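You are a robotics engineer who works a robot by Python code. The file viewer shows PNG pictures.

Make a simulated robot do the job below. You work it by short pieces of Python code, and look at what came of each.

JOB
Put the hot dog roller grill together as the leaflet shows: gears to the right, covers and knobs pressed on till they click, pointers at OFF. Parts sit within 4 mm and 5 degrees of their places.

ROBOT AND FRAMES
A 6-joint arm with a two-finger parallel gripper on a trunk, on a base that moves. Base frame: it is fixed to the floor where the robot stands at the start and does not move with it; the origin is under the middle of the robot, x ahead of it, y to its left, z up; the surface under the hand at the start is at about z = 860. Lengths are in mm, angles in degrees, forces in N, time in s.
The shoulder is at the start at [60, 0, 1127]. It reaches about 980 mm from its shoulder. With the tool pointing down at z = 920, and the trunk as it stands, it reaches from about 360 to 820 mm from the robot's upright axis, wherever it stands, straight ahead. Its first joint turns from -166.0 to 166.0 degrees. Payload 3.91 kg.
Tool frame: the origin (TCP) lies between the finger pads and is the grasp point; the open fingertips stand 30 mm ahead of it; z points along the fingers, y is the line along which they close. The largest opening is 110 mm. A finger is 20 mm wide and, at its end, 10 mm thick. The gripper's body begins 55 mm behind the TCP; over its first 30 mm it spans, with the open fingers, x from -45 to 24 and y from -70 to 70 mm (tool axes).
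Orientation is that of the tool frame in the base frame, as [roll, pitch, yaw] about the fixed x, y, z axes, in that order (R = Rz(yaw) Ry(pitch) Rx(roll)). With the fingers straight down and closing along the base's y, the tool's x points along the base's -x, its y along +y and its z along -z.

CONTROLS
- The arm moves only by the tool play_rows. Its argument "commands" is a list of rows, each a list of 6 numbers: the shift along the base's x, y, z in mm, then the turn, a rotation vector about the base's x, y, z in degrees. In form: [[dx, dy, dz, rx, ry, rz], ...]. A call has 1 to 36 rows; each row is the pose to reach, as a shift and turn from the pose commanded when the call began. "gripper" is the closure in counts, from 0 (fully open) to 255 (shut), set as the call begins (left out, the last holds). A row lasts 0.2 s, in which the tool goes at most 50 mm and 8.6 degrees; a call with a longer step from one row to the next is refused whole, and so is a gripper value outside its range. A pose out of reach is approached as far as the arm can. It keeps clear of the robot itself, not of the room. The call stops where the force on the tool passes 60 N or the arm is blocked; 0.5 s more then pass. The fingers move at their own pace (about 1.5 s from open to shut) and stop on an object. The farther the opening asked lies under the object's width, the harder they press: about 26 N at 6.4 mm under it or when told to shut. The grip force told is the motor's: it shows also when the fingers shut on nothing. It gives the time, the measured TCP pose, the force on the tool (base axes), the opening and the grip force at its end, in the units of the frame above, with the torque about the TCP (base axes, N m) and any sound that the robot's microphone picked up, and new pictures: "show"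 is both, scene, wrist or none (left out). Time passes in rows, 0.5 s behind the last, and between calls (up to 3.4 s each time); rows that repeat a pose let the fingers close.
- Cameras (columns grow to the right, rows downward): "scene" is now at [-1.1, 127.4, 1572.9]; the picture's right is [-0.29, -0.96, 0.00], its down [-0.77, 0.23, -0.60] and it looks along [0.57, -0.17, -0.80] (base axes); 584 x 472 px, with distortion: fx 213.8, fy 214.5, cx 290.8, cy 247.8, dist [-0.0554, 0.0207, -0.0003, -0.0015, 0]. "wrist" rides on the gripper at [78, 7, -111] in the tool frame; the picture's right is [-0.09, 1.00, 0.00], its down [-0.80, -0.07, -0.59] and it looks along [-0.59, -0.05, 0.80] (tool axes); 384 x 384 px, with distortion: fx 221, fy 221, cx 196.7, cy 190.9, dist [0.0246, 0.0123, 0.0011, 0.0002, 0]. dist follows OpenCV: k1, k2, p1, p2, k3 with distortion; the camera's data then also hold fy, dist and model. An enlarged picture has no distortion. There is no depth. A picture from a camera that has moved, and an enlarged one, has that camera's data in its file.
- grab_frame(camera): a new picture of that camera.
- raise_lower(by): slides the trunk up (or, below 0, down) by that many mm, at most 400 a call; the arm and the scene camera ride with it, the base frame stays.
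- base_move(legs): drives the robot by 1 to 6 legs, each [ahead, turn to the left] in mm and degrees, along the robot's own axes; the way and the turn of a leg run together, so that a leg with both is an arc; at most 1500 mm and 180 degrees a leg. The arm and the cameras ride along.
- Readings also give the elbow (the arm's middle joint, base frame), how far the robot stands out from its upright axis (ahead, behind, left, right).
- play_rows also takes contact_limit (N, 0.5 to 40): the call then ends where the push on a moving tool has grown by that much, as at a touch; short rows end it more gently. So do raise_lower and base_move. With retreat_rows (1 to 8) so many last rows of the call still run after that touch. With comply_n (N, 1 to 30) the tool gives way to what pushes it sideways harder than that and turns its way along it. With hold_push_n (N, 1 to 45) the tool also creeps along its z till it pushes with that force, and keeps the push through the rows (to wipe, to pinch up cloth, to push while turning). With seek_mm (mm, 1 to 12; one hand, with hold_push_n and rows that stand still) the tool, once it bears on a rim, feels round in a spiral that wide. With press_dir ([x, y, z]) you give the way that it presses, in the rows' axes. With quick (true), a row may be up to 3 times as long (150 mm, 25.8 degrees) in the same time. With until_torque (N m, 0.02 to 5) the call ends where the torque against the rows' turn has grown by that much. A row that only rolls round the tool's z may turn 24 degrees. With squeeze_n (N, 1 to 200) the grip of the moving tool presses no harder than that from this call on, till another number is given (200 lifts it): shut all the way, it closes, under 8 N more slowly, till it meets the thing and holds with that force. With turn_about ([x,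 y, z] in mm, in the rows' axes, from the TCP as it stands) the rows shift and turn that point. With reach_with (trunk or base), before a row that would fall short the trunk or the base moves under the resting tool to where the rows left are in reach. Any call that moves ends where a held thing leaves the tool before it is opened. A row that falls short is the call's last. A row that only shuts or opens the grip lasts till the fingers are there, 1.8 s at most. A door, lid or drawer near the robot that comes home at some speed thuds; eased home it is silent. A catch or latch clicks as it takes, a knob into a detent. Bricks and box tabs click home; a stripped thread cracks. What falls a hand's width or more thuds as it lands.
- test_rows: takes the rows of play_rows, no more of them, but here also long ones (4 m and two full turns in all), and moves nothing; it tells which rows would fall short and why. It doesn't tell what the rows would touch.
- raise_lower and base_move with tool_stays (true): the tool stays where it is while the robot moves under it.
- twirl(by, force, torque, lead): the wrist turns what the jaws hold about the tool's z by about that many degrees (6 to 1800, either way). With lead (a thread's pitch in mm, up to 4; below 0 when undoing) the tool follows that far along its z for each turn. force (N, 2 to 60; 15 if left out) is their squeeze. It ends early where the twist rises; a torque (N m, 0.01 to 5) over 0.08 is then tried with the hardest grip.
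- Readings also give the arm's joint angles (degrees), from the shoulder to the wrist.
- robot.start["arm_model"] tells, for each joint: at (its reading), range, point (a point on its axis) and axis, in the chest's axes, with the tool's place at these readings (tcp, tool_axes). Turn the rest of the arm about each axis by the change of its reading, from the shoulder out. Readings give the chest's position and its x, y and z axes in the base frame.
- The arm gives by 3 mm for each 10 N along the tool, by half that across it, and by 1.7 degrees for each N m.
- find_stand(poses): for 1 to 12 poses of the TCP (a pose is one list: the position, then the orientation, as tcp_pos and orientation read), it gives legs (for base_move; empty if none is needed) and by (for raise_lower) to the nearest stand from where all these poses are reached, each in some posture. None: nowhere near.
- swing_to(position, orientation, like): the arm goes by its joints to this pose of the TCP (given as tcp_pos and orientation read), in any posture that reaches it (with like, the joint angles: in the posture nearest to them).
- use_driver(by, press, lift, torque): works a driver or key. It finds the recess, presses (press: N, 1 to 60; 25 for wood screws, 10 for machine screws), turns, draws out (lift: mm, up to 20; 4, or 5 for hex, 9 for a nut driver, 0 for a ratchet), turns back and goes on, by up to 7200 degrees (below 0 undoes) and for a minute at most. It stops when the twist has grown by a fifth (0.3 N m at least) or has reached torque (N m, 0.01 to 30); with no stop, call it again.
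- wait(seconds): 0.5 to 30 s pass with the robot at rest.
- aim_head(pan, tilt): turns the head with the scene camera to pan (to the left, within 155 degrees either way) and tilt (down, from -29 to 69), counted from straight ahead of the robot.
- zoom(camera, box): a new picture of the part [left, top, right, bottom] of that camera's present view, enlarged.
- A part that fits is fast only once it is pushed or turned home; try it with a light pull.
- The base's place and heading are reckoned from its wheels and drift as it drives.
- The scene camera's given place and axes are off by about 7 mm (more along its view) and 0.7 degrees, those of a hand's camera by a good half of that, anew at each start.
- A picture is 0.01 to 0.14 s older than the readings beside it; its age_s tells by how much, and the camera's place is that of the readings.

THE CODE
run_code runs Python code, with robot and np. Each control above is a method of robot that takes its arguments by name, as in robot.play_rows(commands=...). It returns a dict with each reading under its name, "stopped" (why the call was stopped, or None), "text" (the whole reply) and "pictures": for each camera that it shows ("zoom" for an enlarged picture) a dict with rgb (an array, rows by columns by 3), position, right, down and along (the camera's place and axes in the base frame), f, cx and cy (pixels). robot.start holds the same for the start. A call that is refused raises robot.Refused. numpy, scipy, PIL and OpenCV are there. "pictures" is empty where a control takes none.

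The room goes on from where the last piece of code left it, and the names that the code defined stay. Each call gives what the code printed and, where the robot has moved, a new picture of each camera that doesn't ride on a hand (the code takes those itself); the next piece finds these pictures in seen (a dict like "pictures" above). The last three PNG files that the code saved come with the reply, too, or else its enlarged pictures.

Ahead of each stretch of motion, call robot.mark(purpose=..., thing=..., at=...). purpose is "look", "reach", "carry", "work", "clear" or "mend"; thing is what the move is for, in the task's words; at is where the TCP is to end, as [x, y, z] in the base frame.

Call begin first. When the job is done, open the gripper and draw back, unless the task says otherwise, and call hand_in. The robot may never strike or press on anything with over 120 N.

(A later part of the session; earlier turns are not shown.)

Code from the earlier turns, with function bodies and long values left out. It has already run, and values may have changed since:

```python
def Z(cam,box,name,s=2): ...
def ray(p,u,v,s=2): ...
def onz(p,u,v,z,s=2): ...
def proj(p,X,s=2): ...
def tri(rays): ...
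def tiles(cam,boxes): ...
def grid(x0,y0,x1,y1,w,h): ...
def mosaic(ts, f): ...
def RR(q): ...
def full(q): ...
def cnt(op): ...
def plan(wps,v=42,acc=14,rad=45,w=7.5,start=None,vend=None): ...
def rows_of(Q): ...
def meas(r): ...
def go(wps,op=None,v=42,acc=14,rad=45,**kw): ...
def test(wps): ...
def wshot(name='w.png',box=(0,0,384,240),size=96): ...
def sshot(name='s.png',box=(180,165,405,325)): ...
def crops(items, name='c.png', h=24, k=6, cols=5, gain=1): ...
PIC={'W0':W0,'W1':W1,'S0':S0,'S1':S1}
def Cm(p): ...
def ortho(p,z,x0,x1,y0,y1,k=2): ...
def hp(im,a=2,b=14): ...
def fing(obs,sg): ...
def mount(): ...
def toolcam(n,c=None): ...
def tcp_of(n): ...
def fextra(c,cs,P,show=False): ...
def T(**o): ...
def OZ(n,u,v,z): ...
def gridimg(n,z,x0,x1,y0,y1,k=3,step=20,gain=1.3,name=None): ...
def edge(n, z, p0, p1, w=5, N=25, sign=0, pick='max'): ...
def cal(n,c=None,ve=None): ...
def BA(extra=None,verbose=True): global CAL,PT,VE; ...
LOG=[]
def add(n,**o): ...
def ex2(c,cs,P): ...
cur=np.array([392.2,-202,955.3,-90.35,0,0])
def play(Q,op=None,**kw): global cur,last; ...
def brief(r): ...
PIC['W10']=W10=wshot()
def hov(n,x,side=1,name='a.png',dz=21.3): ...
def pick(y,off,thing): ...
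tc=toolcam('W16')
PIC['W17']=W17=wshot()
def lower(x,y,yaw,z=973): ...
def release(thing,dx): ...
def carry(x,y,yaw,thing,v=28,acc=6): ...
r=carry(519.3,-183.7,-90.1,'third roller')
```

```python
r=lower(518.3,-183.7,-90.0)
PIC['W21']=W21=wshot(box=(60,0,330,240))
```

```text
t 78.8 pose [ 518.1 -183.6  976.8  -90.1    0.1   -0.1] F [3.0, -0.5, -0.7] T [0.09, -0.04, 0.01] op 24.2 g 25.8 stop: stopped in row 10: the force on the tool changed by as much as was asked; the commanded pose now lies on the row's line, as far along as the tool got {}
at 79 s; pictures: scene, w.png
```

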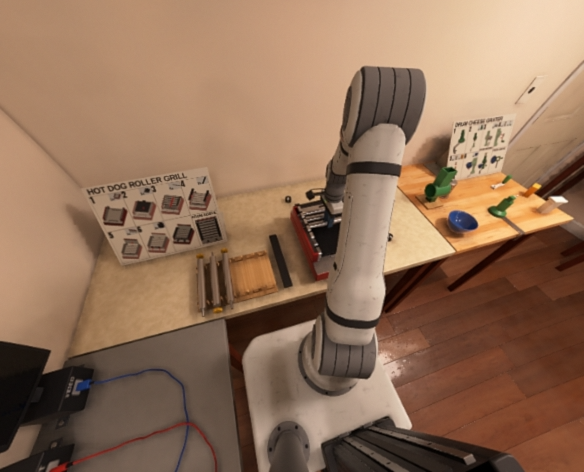

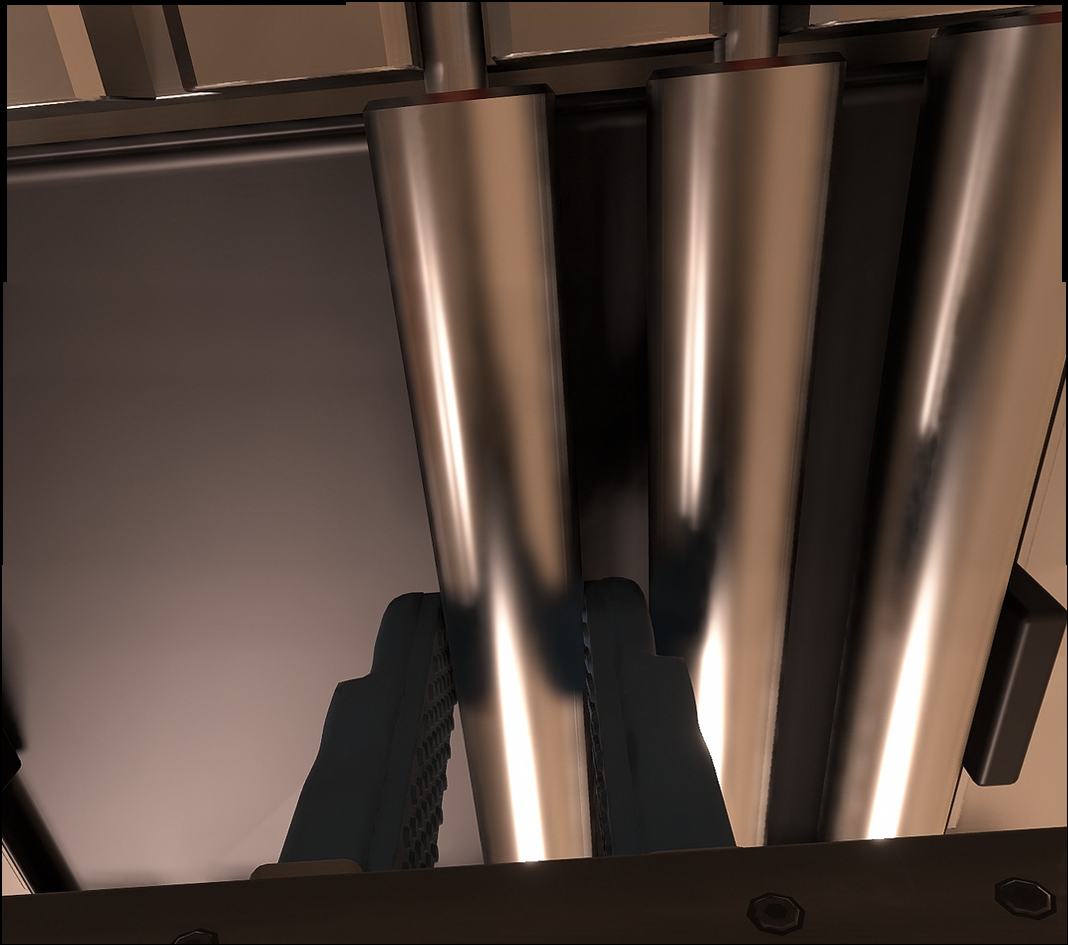

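```python
release('third roller',0)
r=pick(236.2,17,'fourth roller')
assert 23<r['opening']<25
r=carry(483,-183.7,-90.0,'fourth roller')
PIC['W22']=W22=wshot();print(tcp_of('W22')[0]);hov('W22',485,dz=22.3)
```

```text
t 79.5 pose [ 517.4 -185.2  977.8  -90.1    0.2   -0. ] F [-0.3, -0.2, -0.5] T [0.01, 0.0, -0.03] op 28.3 g 0.0 stop: None {'mean force': [1.04, -0.25, -0.3]}
t 80.6 pose [ 518.9 -183.7 1003.7  -90.1    0.1   -0.1] F [0.1, 0.1, -0.2] T [0.02, 0.0, -0.02] op 28.3 g 0.2 stop: None {}
t 84.7 pose [404.1 235.8 916.1  -0.2  -0.2   0. ] F [0.2, -0.1, 0.2] T [0.02, -0.01, 0.03] op 36.3 g 0.1 stop: None {}
t 85.5 pose [404.5 235.3 915.5   0.2  -0.2  -0.1] F [-0.4, -0.7, -0.3] T [-0.03, 0.02, -0.01] op 24.3 g 26.0 stop: None {'mean force': [-0.12, 0.05, 0.19]}
t 90.7 pose [ 483.8 -185.9 1010.8  -89.8   -0.1    0.1] F [0.3, 0.0, -1.5] T [0.02, -0.01, -0.01] op 24.3 g 26.1 stop: None {}
[ 482.9 -184.5 1012. ]
at 91 s; pictures: scene, w.png, a.png
```

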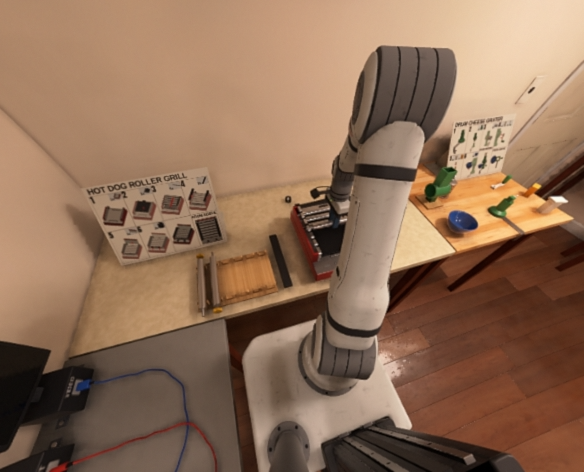

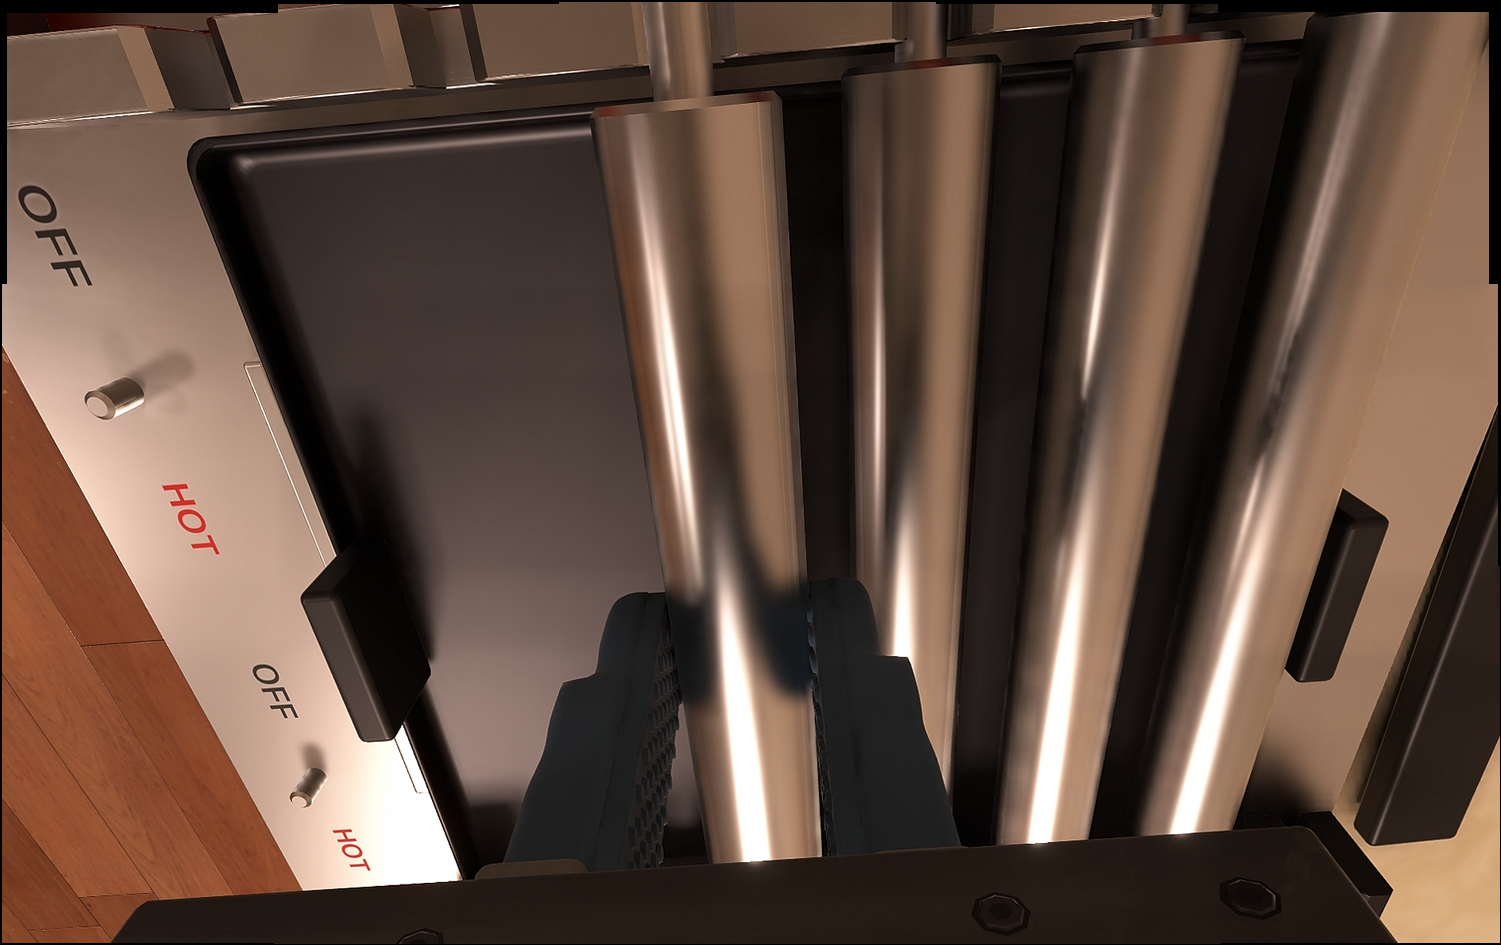

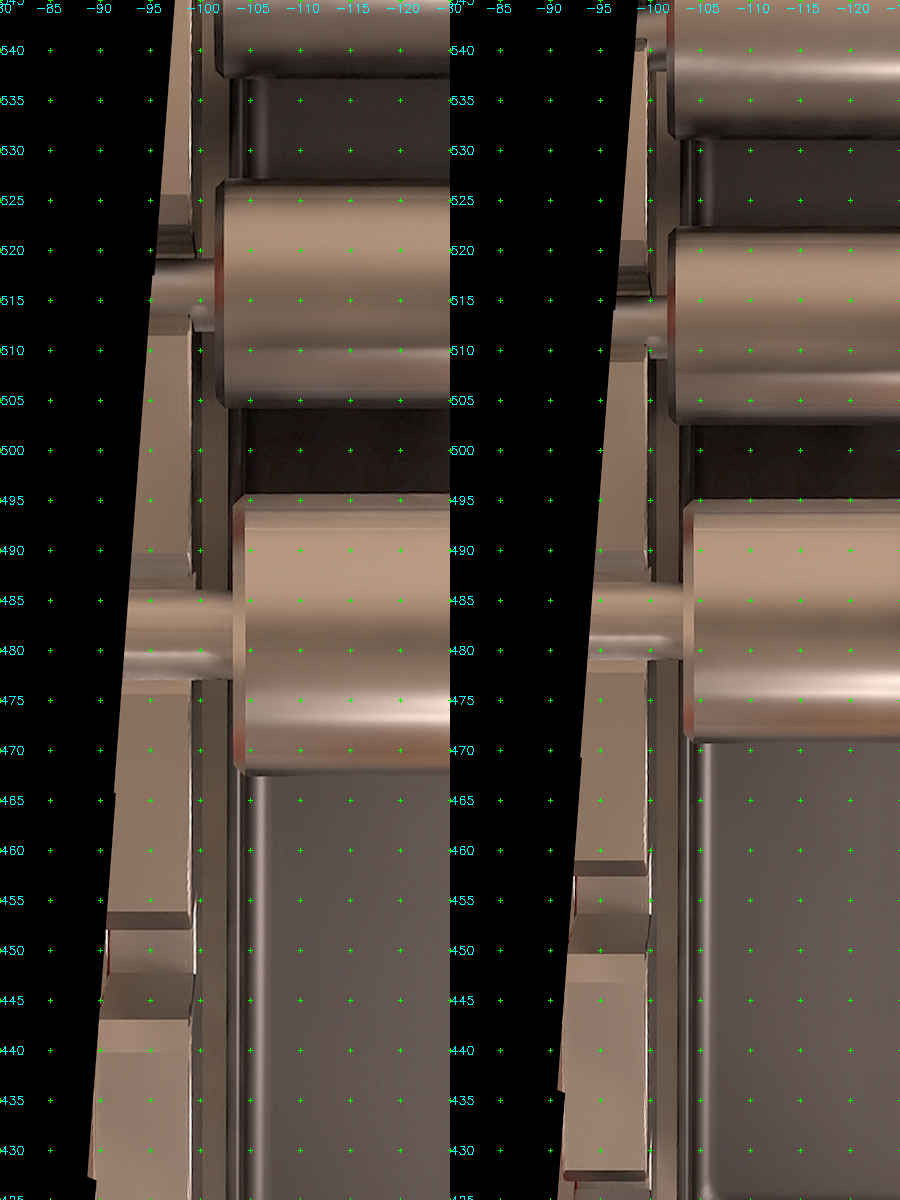

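```python
r=lower(482.8,-181.8,-90.05)
PIC['W23']=W23=wshot(box=(60,0,330,240))
```

```text
t 93.2 pose [ 482.8 -181.7  977.5  -89.8   -0.1    0.1] F [0.1, -0.6, -2.5] T [0.05, 0.02, 0.0] op 24.3 g 25.7 stop: stopped in row 10: the force on the tool changed by as much as was asked; the commanded pose now lies on the row's line, as far along as the tool got {}
at 93 s; pictures: scene, w.png
```

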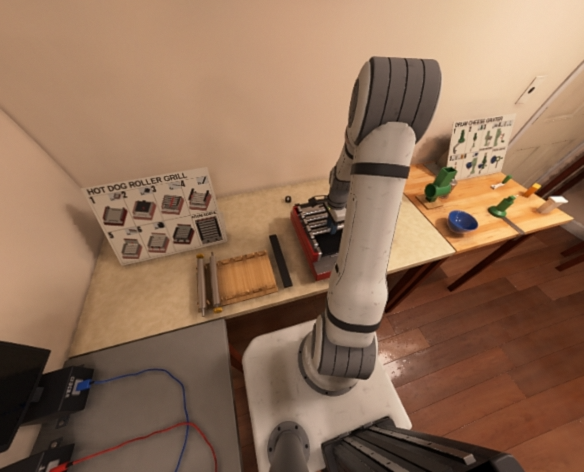

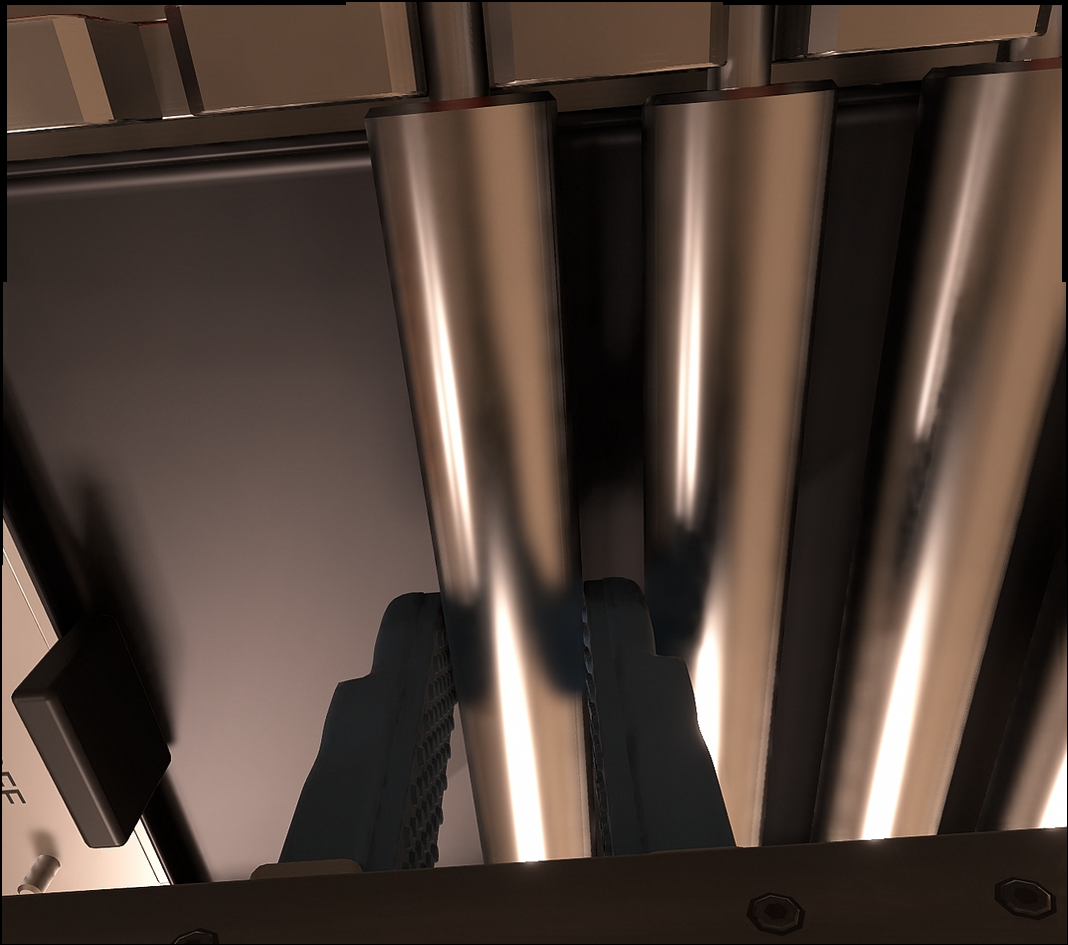

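```python
release('fourth roller',-0.6)
r=pick(329.4,17,'fifth roller')
assert 23<r['opening']<25
r=carry(446.9,-182.8,-90.1,'fifth roller',v=30)
PIC['W24']=W24=wshot();print(tcp_of('W24')[0]);hov('W24',450,dz=22.3)
```

```text
t 94.0 pose [ 482.1 -181.7  976.5  -90.1    0.     0.1] F [-0.2, -0.2, 0.4] T [0.01, 0.01, 0.01] op 27.9 g 0.0 stop: None {}
t 95.0 pose [ 483.  -181.9 1003.7  -90.     0.     0.1] F [0.0, 0.7, -0.3] T [0.0, -0.01, 0.01] op 27.9 g 0.2 stop: None {}
t 99.3 pose [404.5 328.2 915.2  -0.1  -0.1  -0.1] F [0.1, -0.2, -1.2] T [0.01, 0.0, -0.03] op 36.0 g 0.1 stop: None {}
t 100.0 pose [405.3 329.6 916.7  -0.   -0.1  -0.1] F [0.5, 1.0, -0.6] T [0.01, -0.02, 0.06] op 23.8 g 25.4 stop: None {'mean force': [-0.19, 0.47, 0.07]}
t 105.5 pose [ 448.  -182.9 1011.4  -89.9   -0.1   -0. ] F [0.1, 0.4, -0.8] T [0.04, 0.02, 0.01] op 23.8 g 26.2 stop: None {}
[ 447.4 -182.3 1010.7]
at 106 s; pictures: scene, w.png, a.png
```

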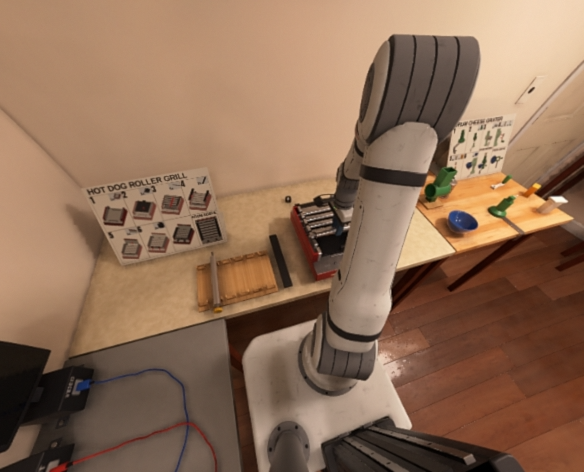

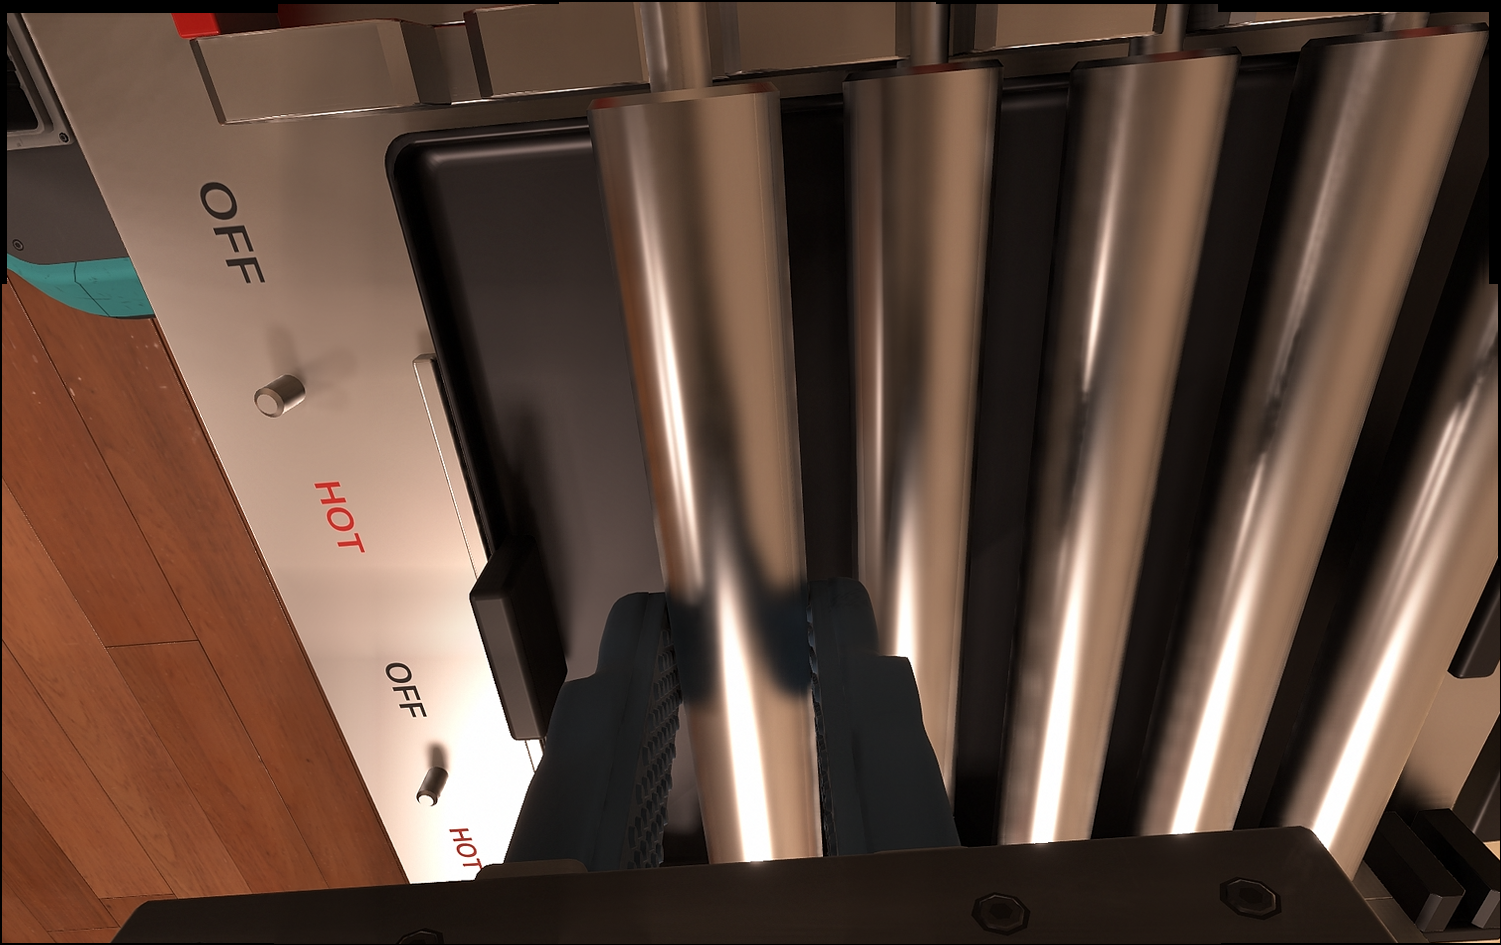

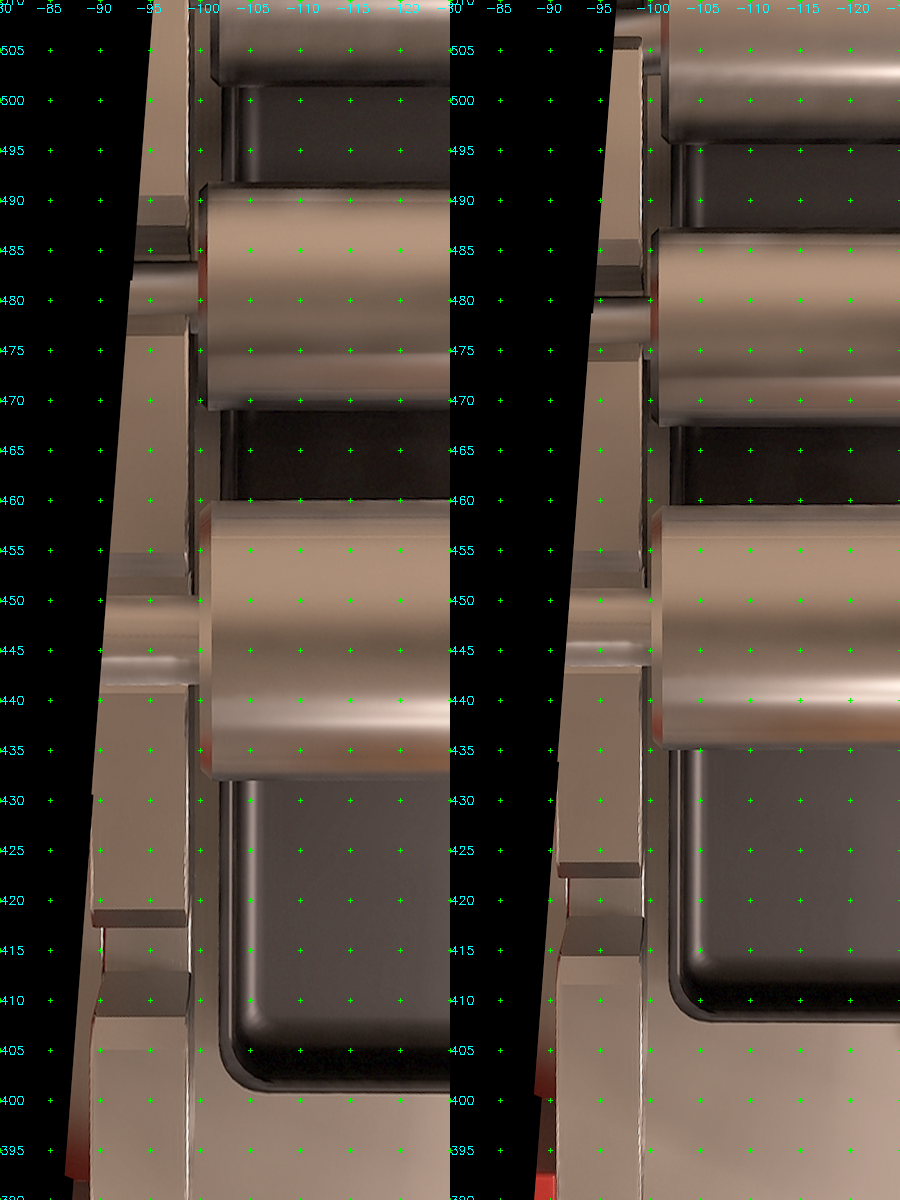

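```python
r=lower(447.0,-183.5,-90.1)
PIC['W25']=W25=wshot(box=(0,0,330,240))
```

```text
t 108.1 pose [ 446.8 -183.7  978.8  -89.9   -0.1   -0. ] F [-0.9, -0.3, -2.0] T [0.02, -0.01, -0.04] op 23.8 g 26.3 stop: stopped in row 10: the force on the tool changed by as much as was asked; the commanded pose now lies on the row's line, as far along as the tool got {}
at 108 s; pictures: scene, w.png
```

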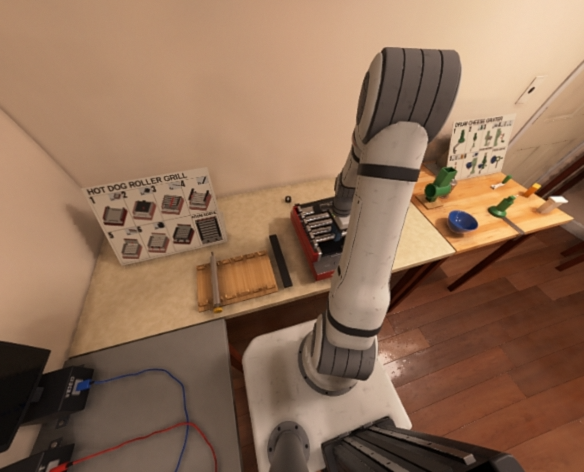

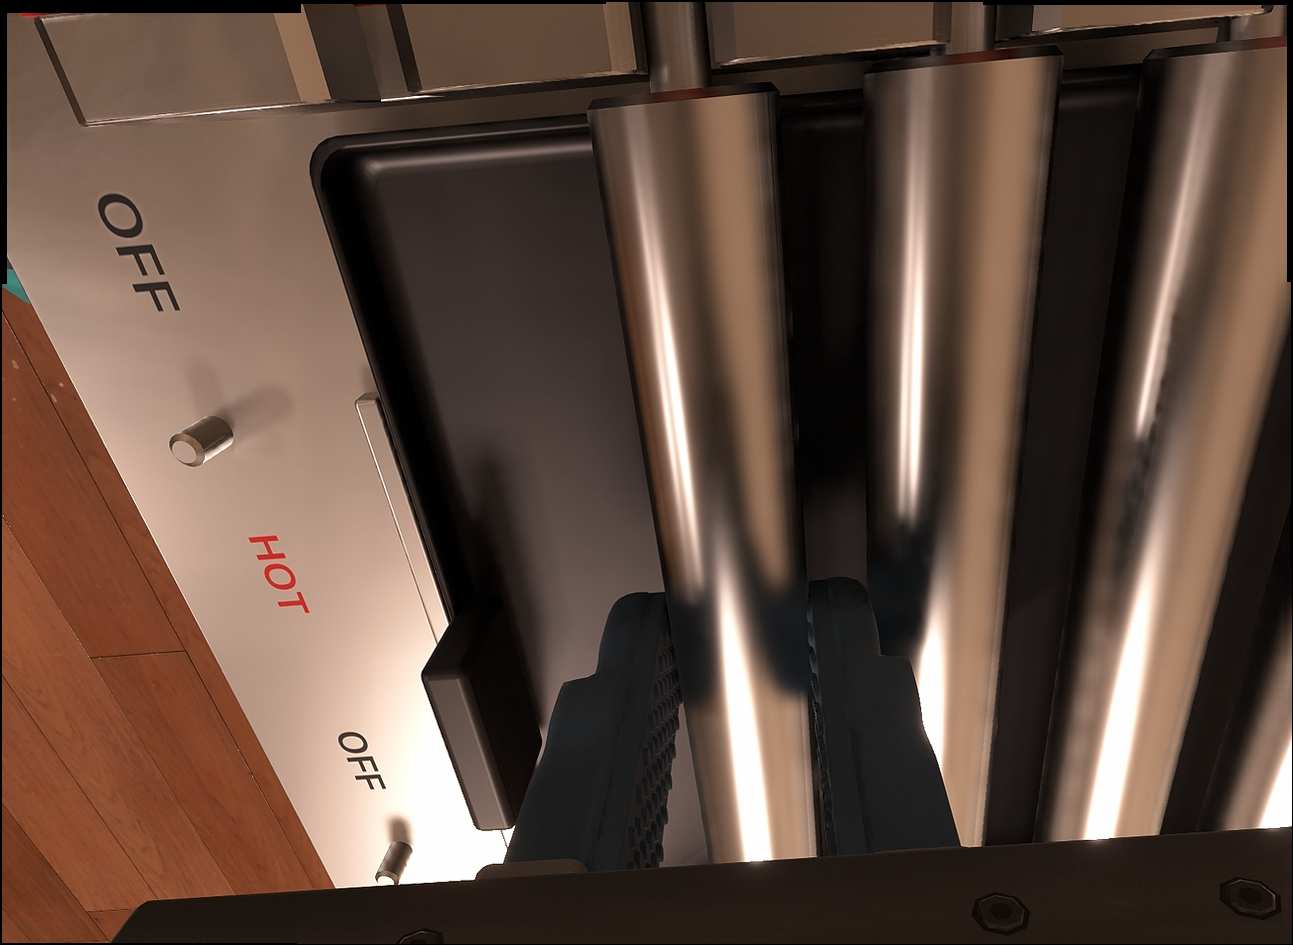

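```python
print(tcp_of('W25')[0],cur)
release('fifth roller',-0.5)
cur[2]+=0.6*np.mean([l[2] for l in LOG[-2:]]);print(LOG[-2:])
r=pick(281.8,34,'sixth roller')
assert 23<r['opening']<25
r=carry(410.8,-235.8,90.1,'sixth roller',v=26,acc=5)
PIC['W26']=W26=wshot();print(tcp_of('W26')[0]);hov('W26',425,-1,dz=22.3)
PIC['S26']=S26=sshot(box=(260,150,405,295))
```

```text
[ 447.7 -183.2  978.1] [ 447.  -183.5  978.8  -90.1    0.     0. ]
t 108.7 pose [ 446.2 -183.2  978.4  -89.9   -0.1   -0. ] F [1.0, -0.3, 0.2] T [0.0, -0.01, -0.01] op 28.0 g 0.1 stop: None {}
t 109.6 pose [ 448.1 -183.5 1001.6  -89.9   -0.1   -0. ] F [-0.3, -0.3, -0.4] T [0.01, -0.04, -0.01] op 28.0 g 0.0 stop: None {}
[array([-0.3,  0.3, -0.4,  0.2, -0.1, -0. ]), array([ 1.6,  0. , -1.4,  0.2, -0.1, -0. ])]
t 113.8 pose [388.8 281.4 913.7  -0.2   0.    0. ] F [0.1, -0.3, 0.1] T [0.0, -0.01, 0.0] op 36.1 g 0.1 stop: None {}
t 114.5 pose [388.5 281.7 913.6  -0.1   0.    0. ] F [0.2, 0.2, 0.3] T [0.05, -0.05, 0.04] op 24.0 g 25.9 stop: None {'mean force': [0.1, 0.35, 0.09]}
t 120.9 pose [ 412.1 -236.  1010.1   89.8   -0.1    0. ] F [0.6, 0.3, -1.7] T [-0.02, -0.01, -0.01] op 24.0 g 26.4 stop: None {}
[ 412.5 -236.  1009.7]
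at 121 s; pictures: scene, w.png, a.png, s.png
```

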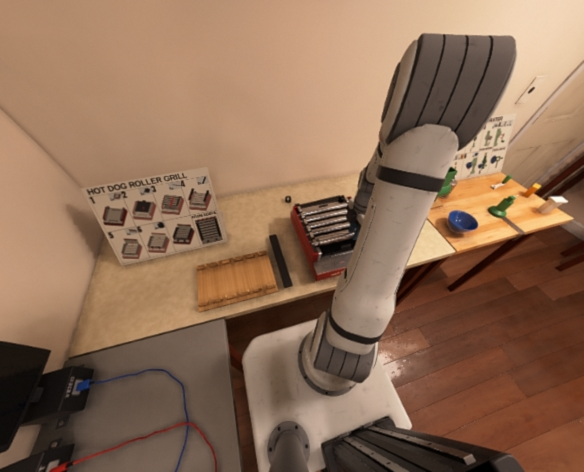

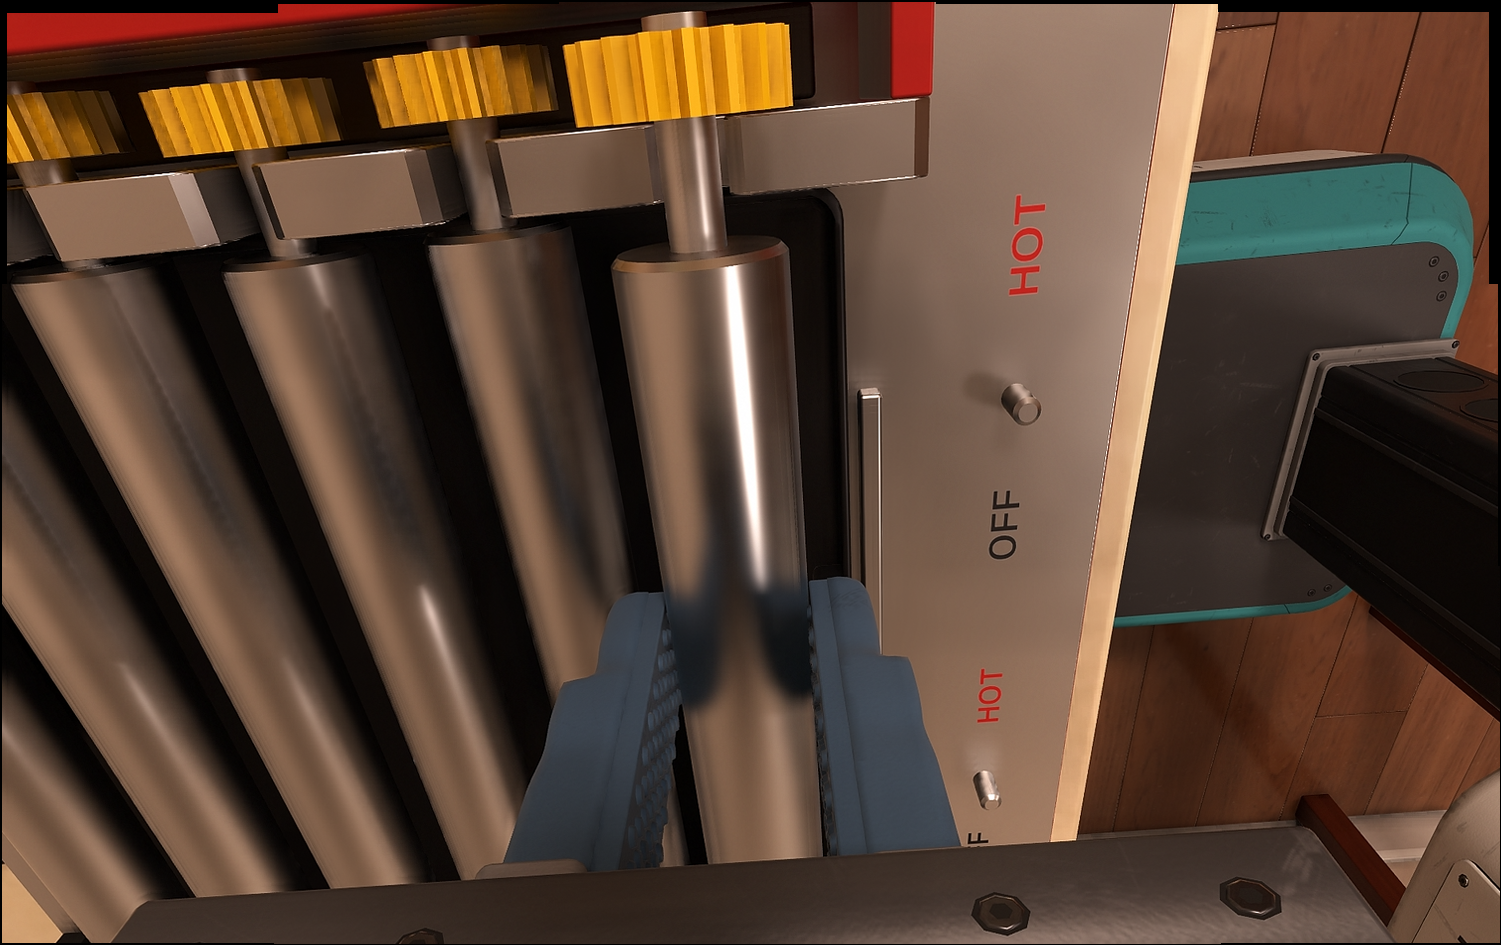

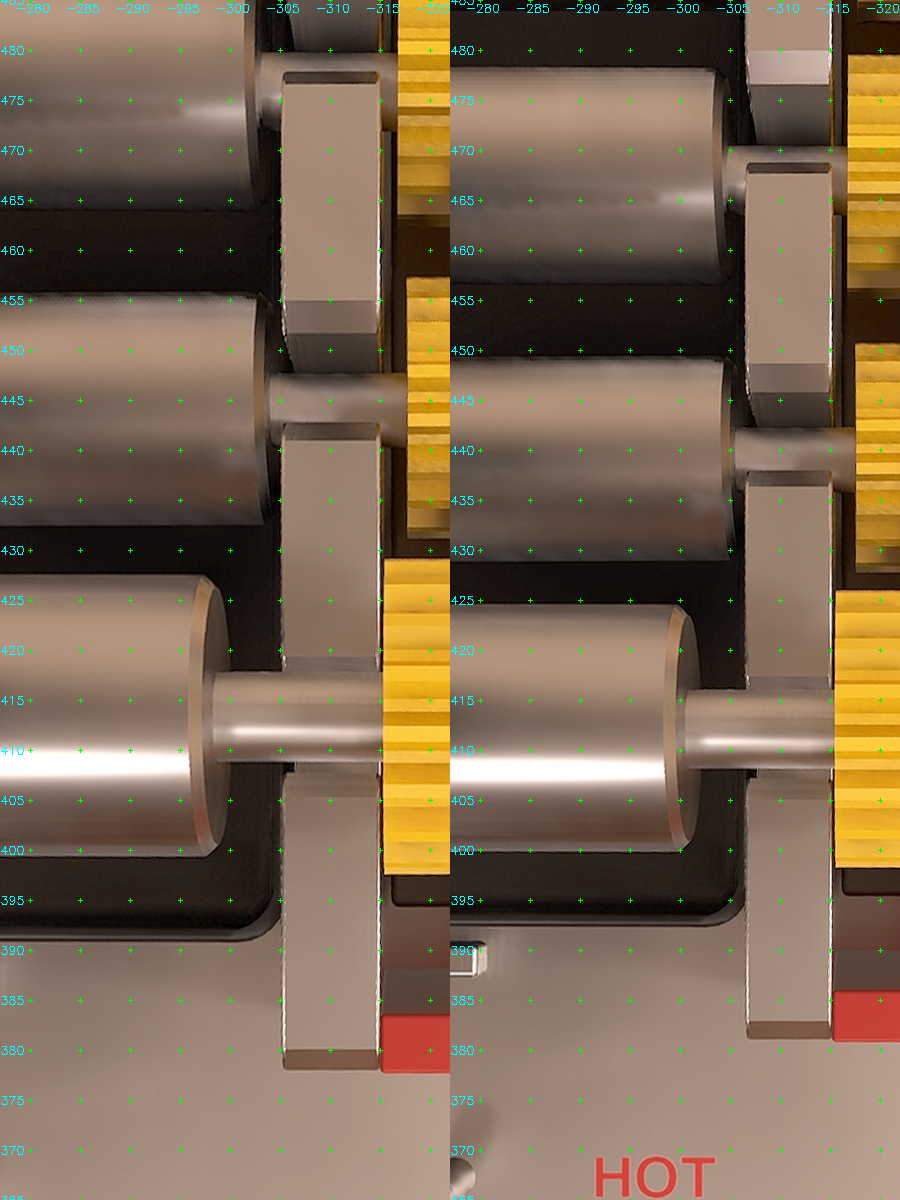

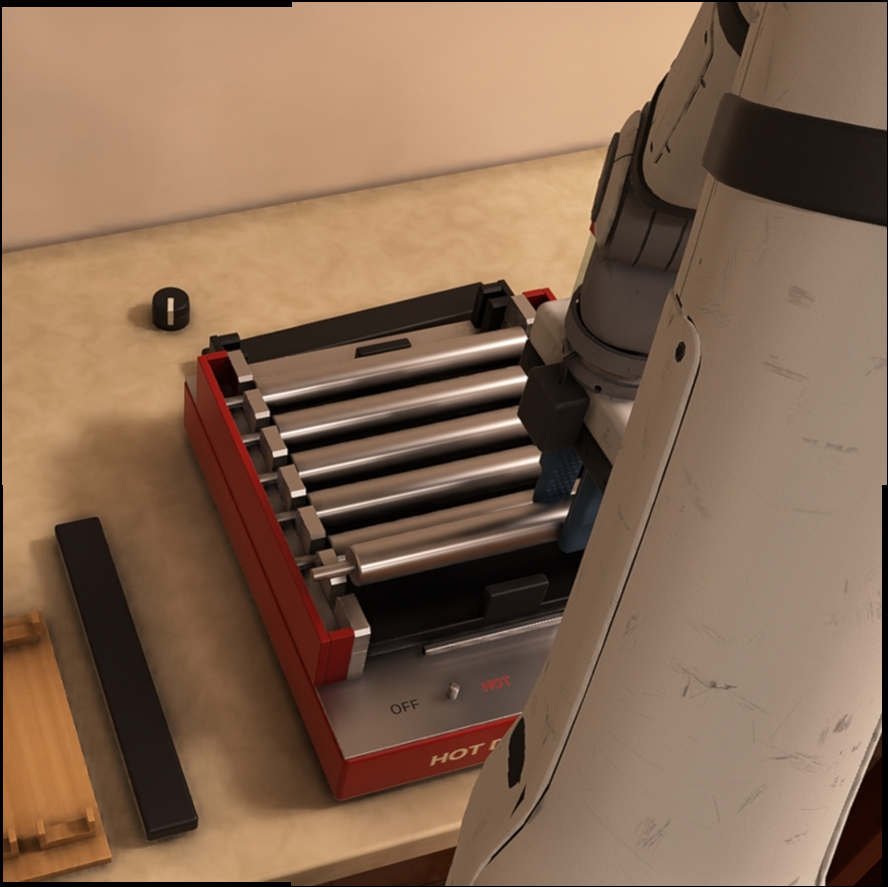

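```python
r=lower(410.7,-237.6,90.2)
PIC['W27']=W27=wshot();print(tcp_of('W27')[0],cur)
```

```text
t 123.4 pose [ 412.5 -237.8  976.6   90.3   -0.1   -0.1] F [-0.5, -0.4, -0.4] T [-0.05, 0.0, -0.01] op 24.0 g 26.3 stop: stopped in row 10: the force on the tool changed by as much as was asked; the commanded pose now lies on the row's line, as far along as the tool got {}
[ 411.6 -239.   976.8] [ 410.7 -237.6  976.6   90.2    0.     0. ]
at 123 s; pictures: scene, w.png
```

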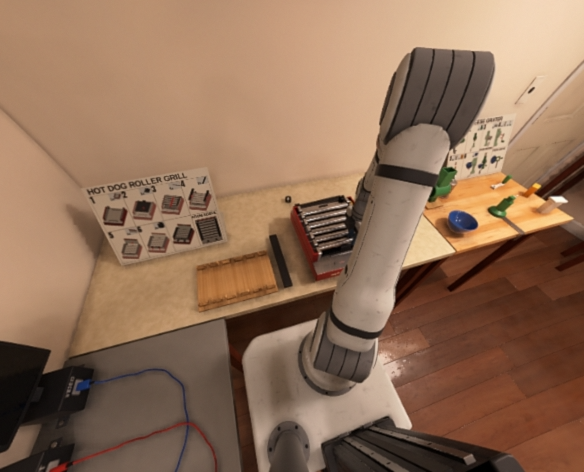

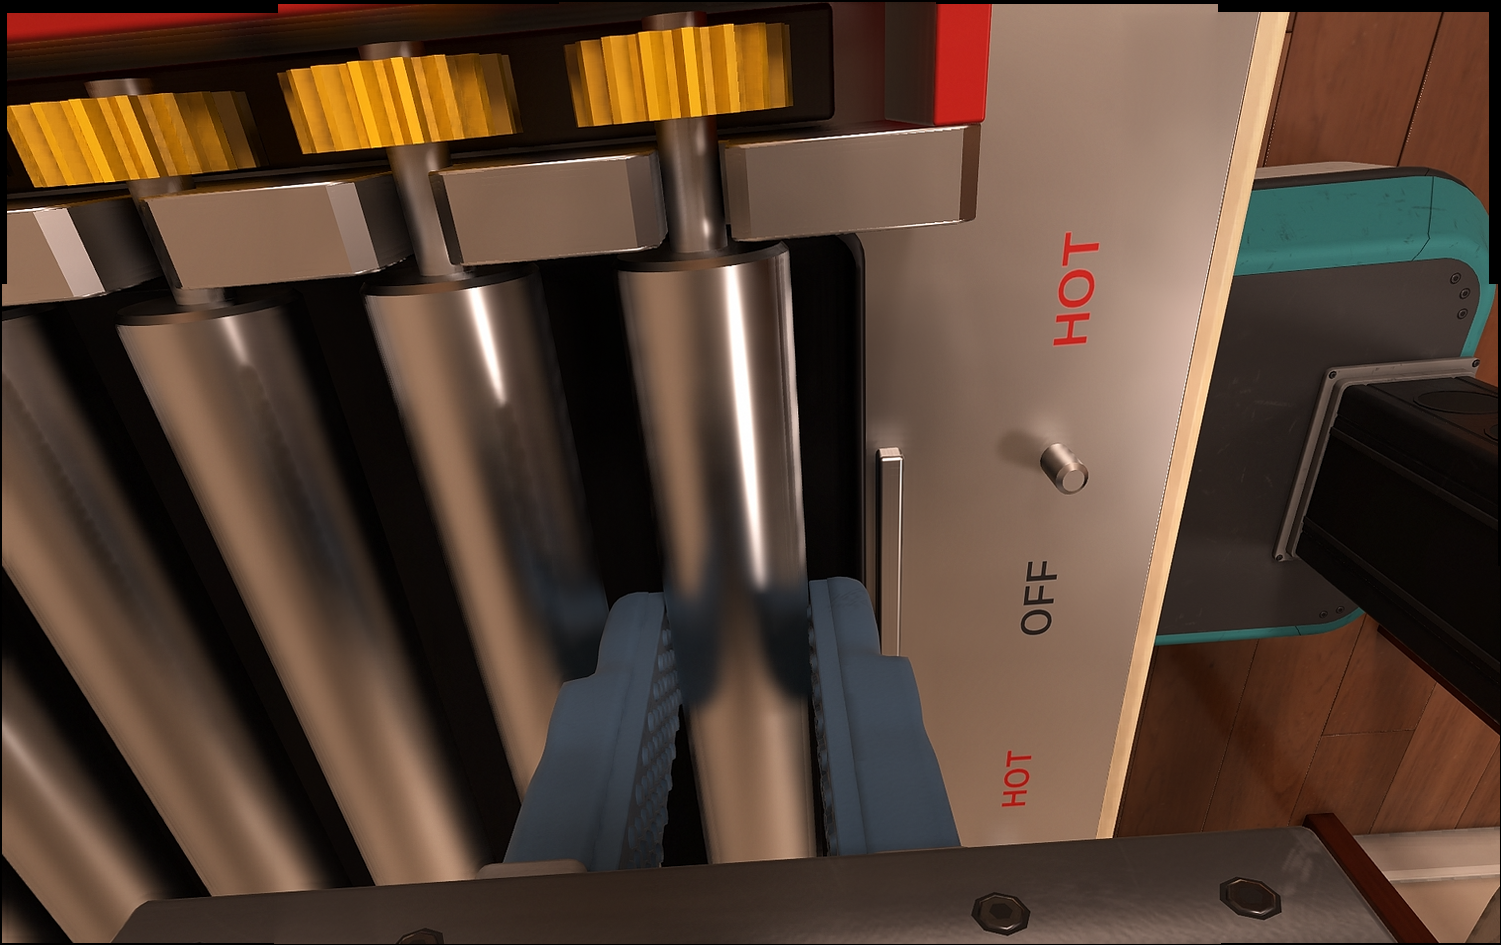

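```python
Z('scene',[183,172,225,214],'a.png',1.6);Z('scene',[168,212,228,252],'b.png',2)
it=[(W26,1002,547,'O2'),(W26,989.5,695,'H1'),(W26,1028,411,'shR'),(W26,992,802,'shL'),(W24,218,202,'O1'),(W24,266,404,'shL'),(W24,340,518,'H1'),(W24,399,673,'O2'),(W24,426,799,'shR'),
(W17,273,867,'kn1c'),(W17,316,872,'kn1t'),(W27,1073,481,'shR'),(W27,1036,621,'O2'),(W27,1016.5,778,'H1'),(W10,590,139,'rack')]
crops(it,'c.png',cols=5,gain=1.3)
```

```text
at 123 s; pictures: a.png, b.png, c.png
```

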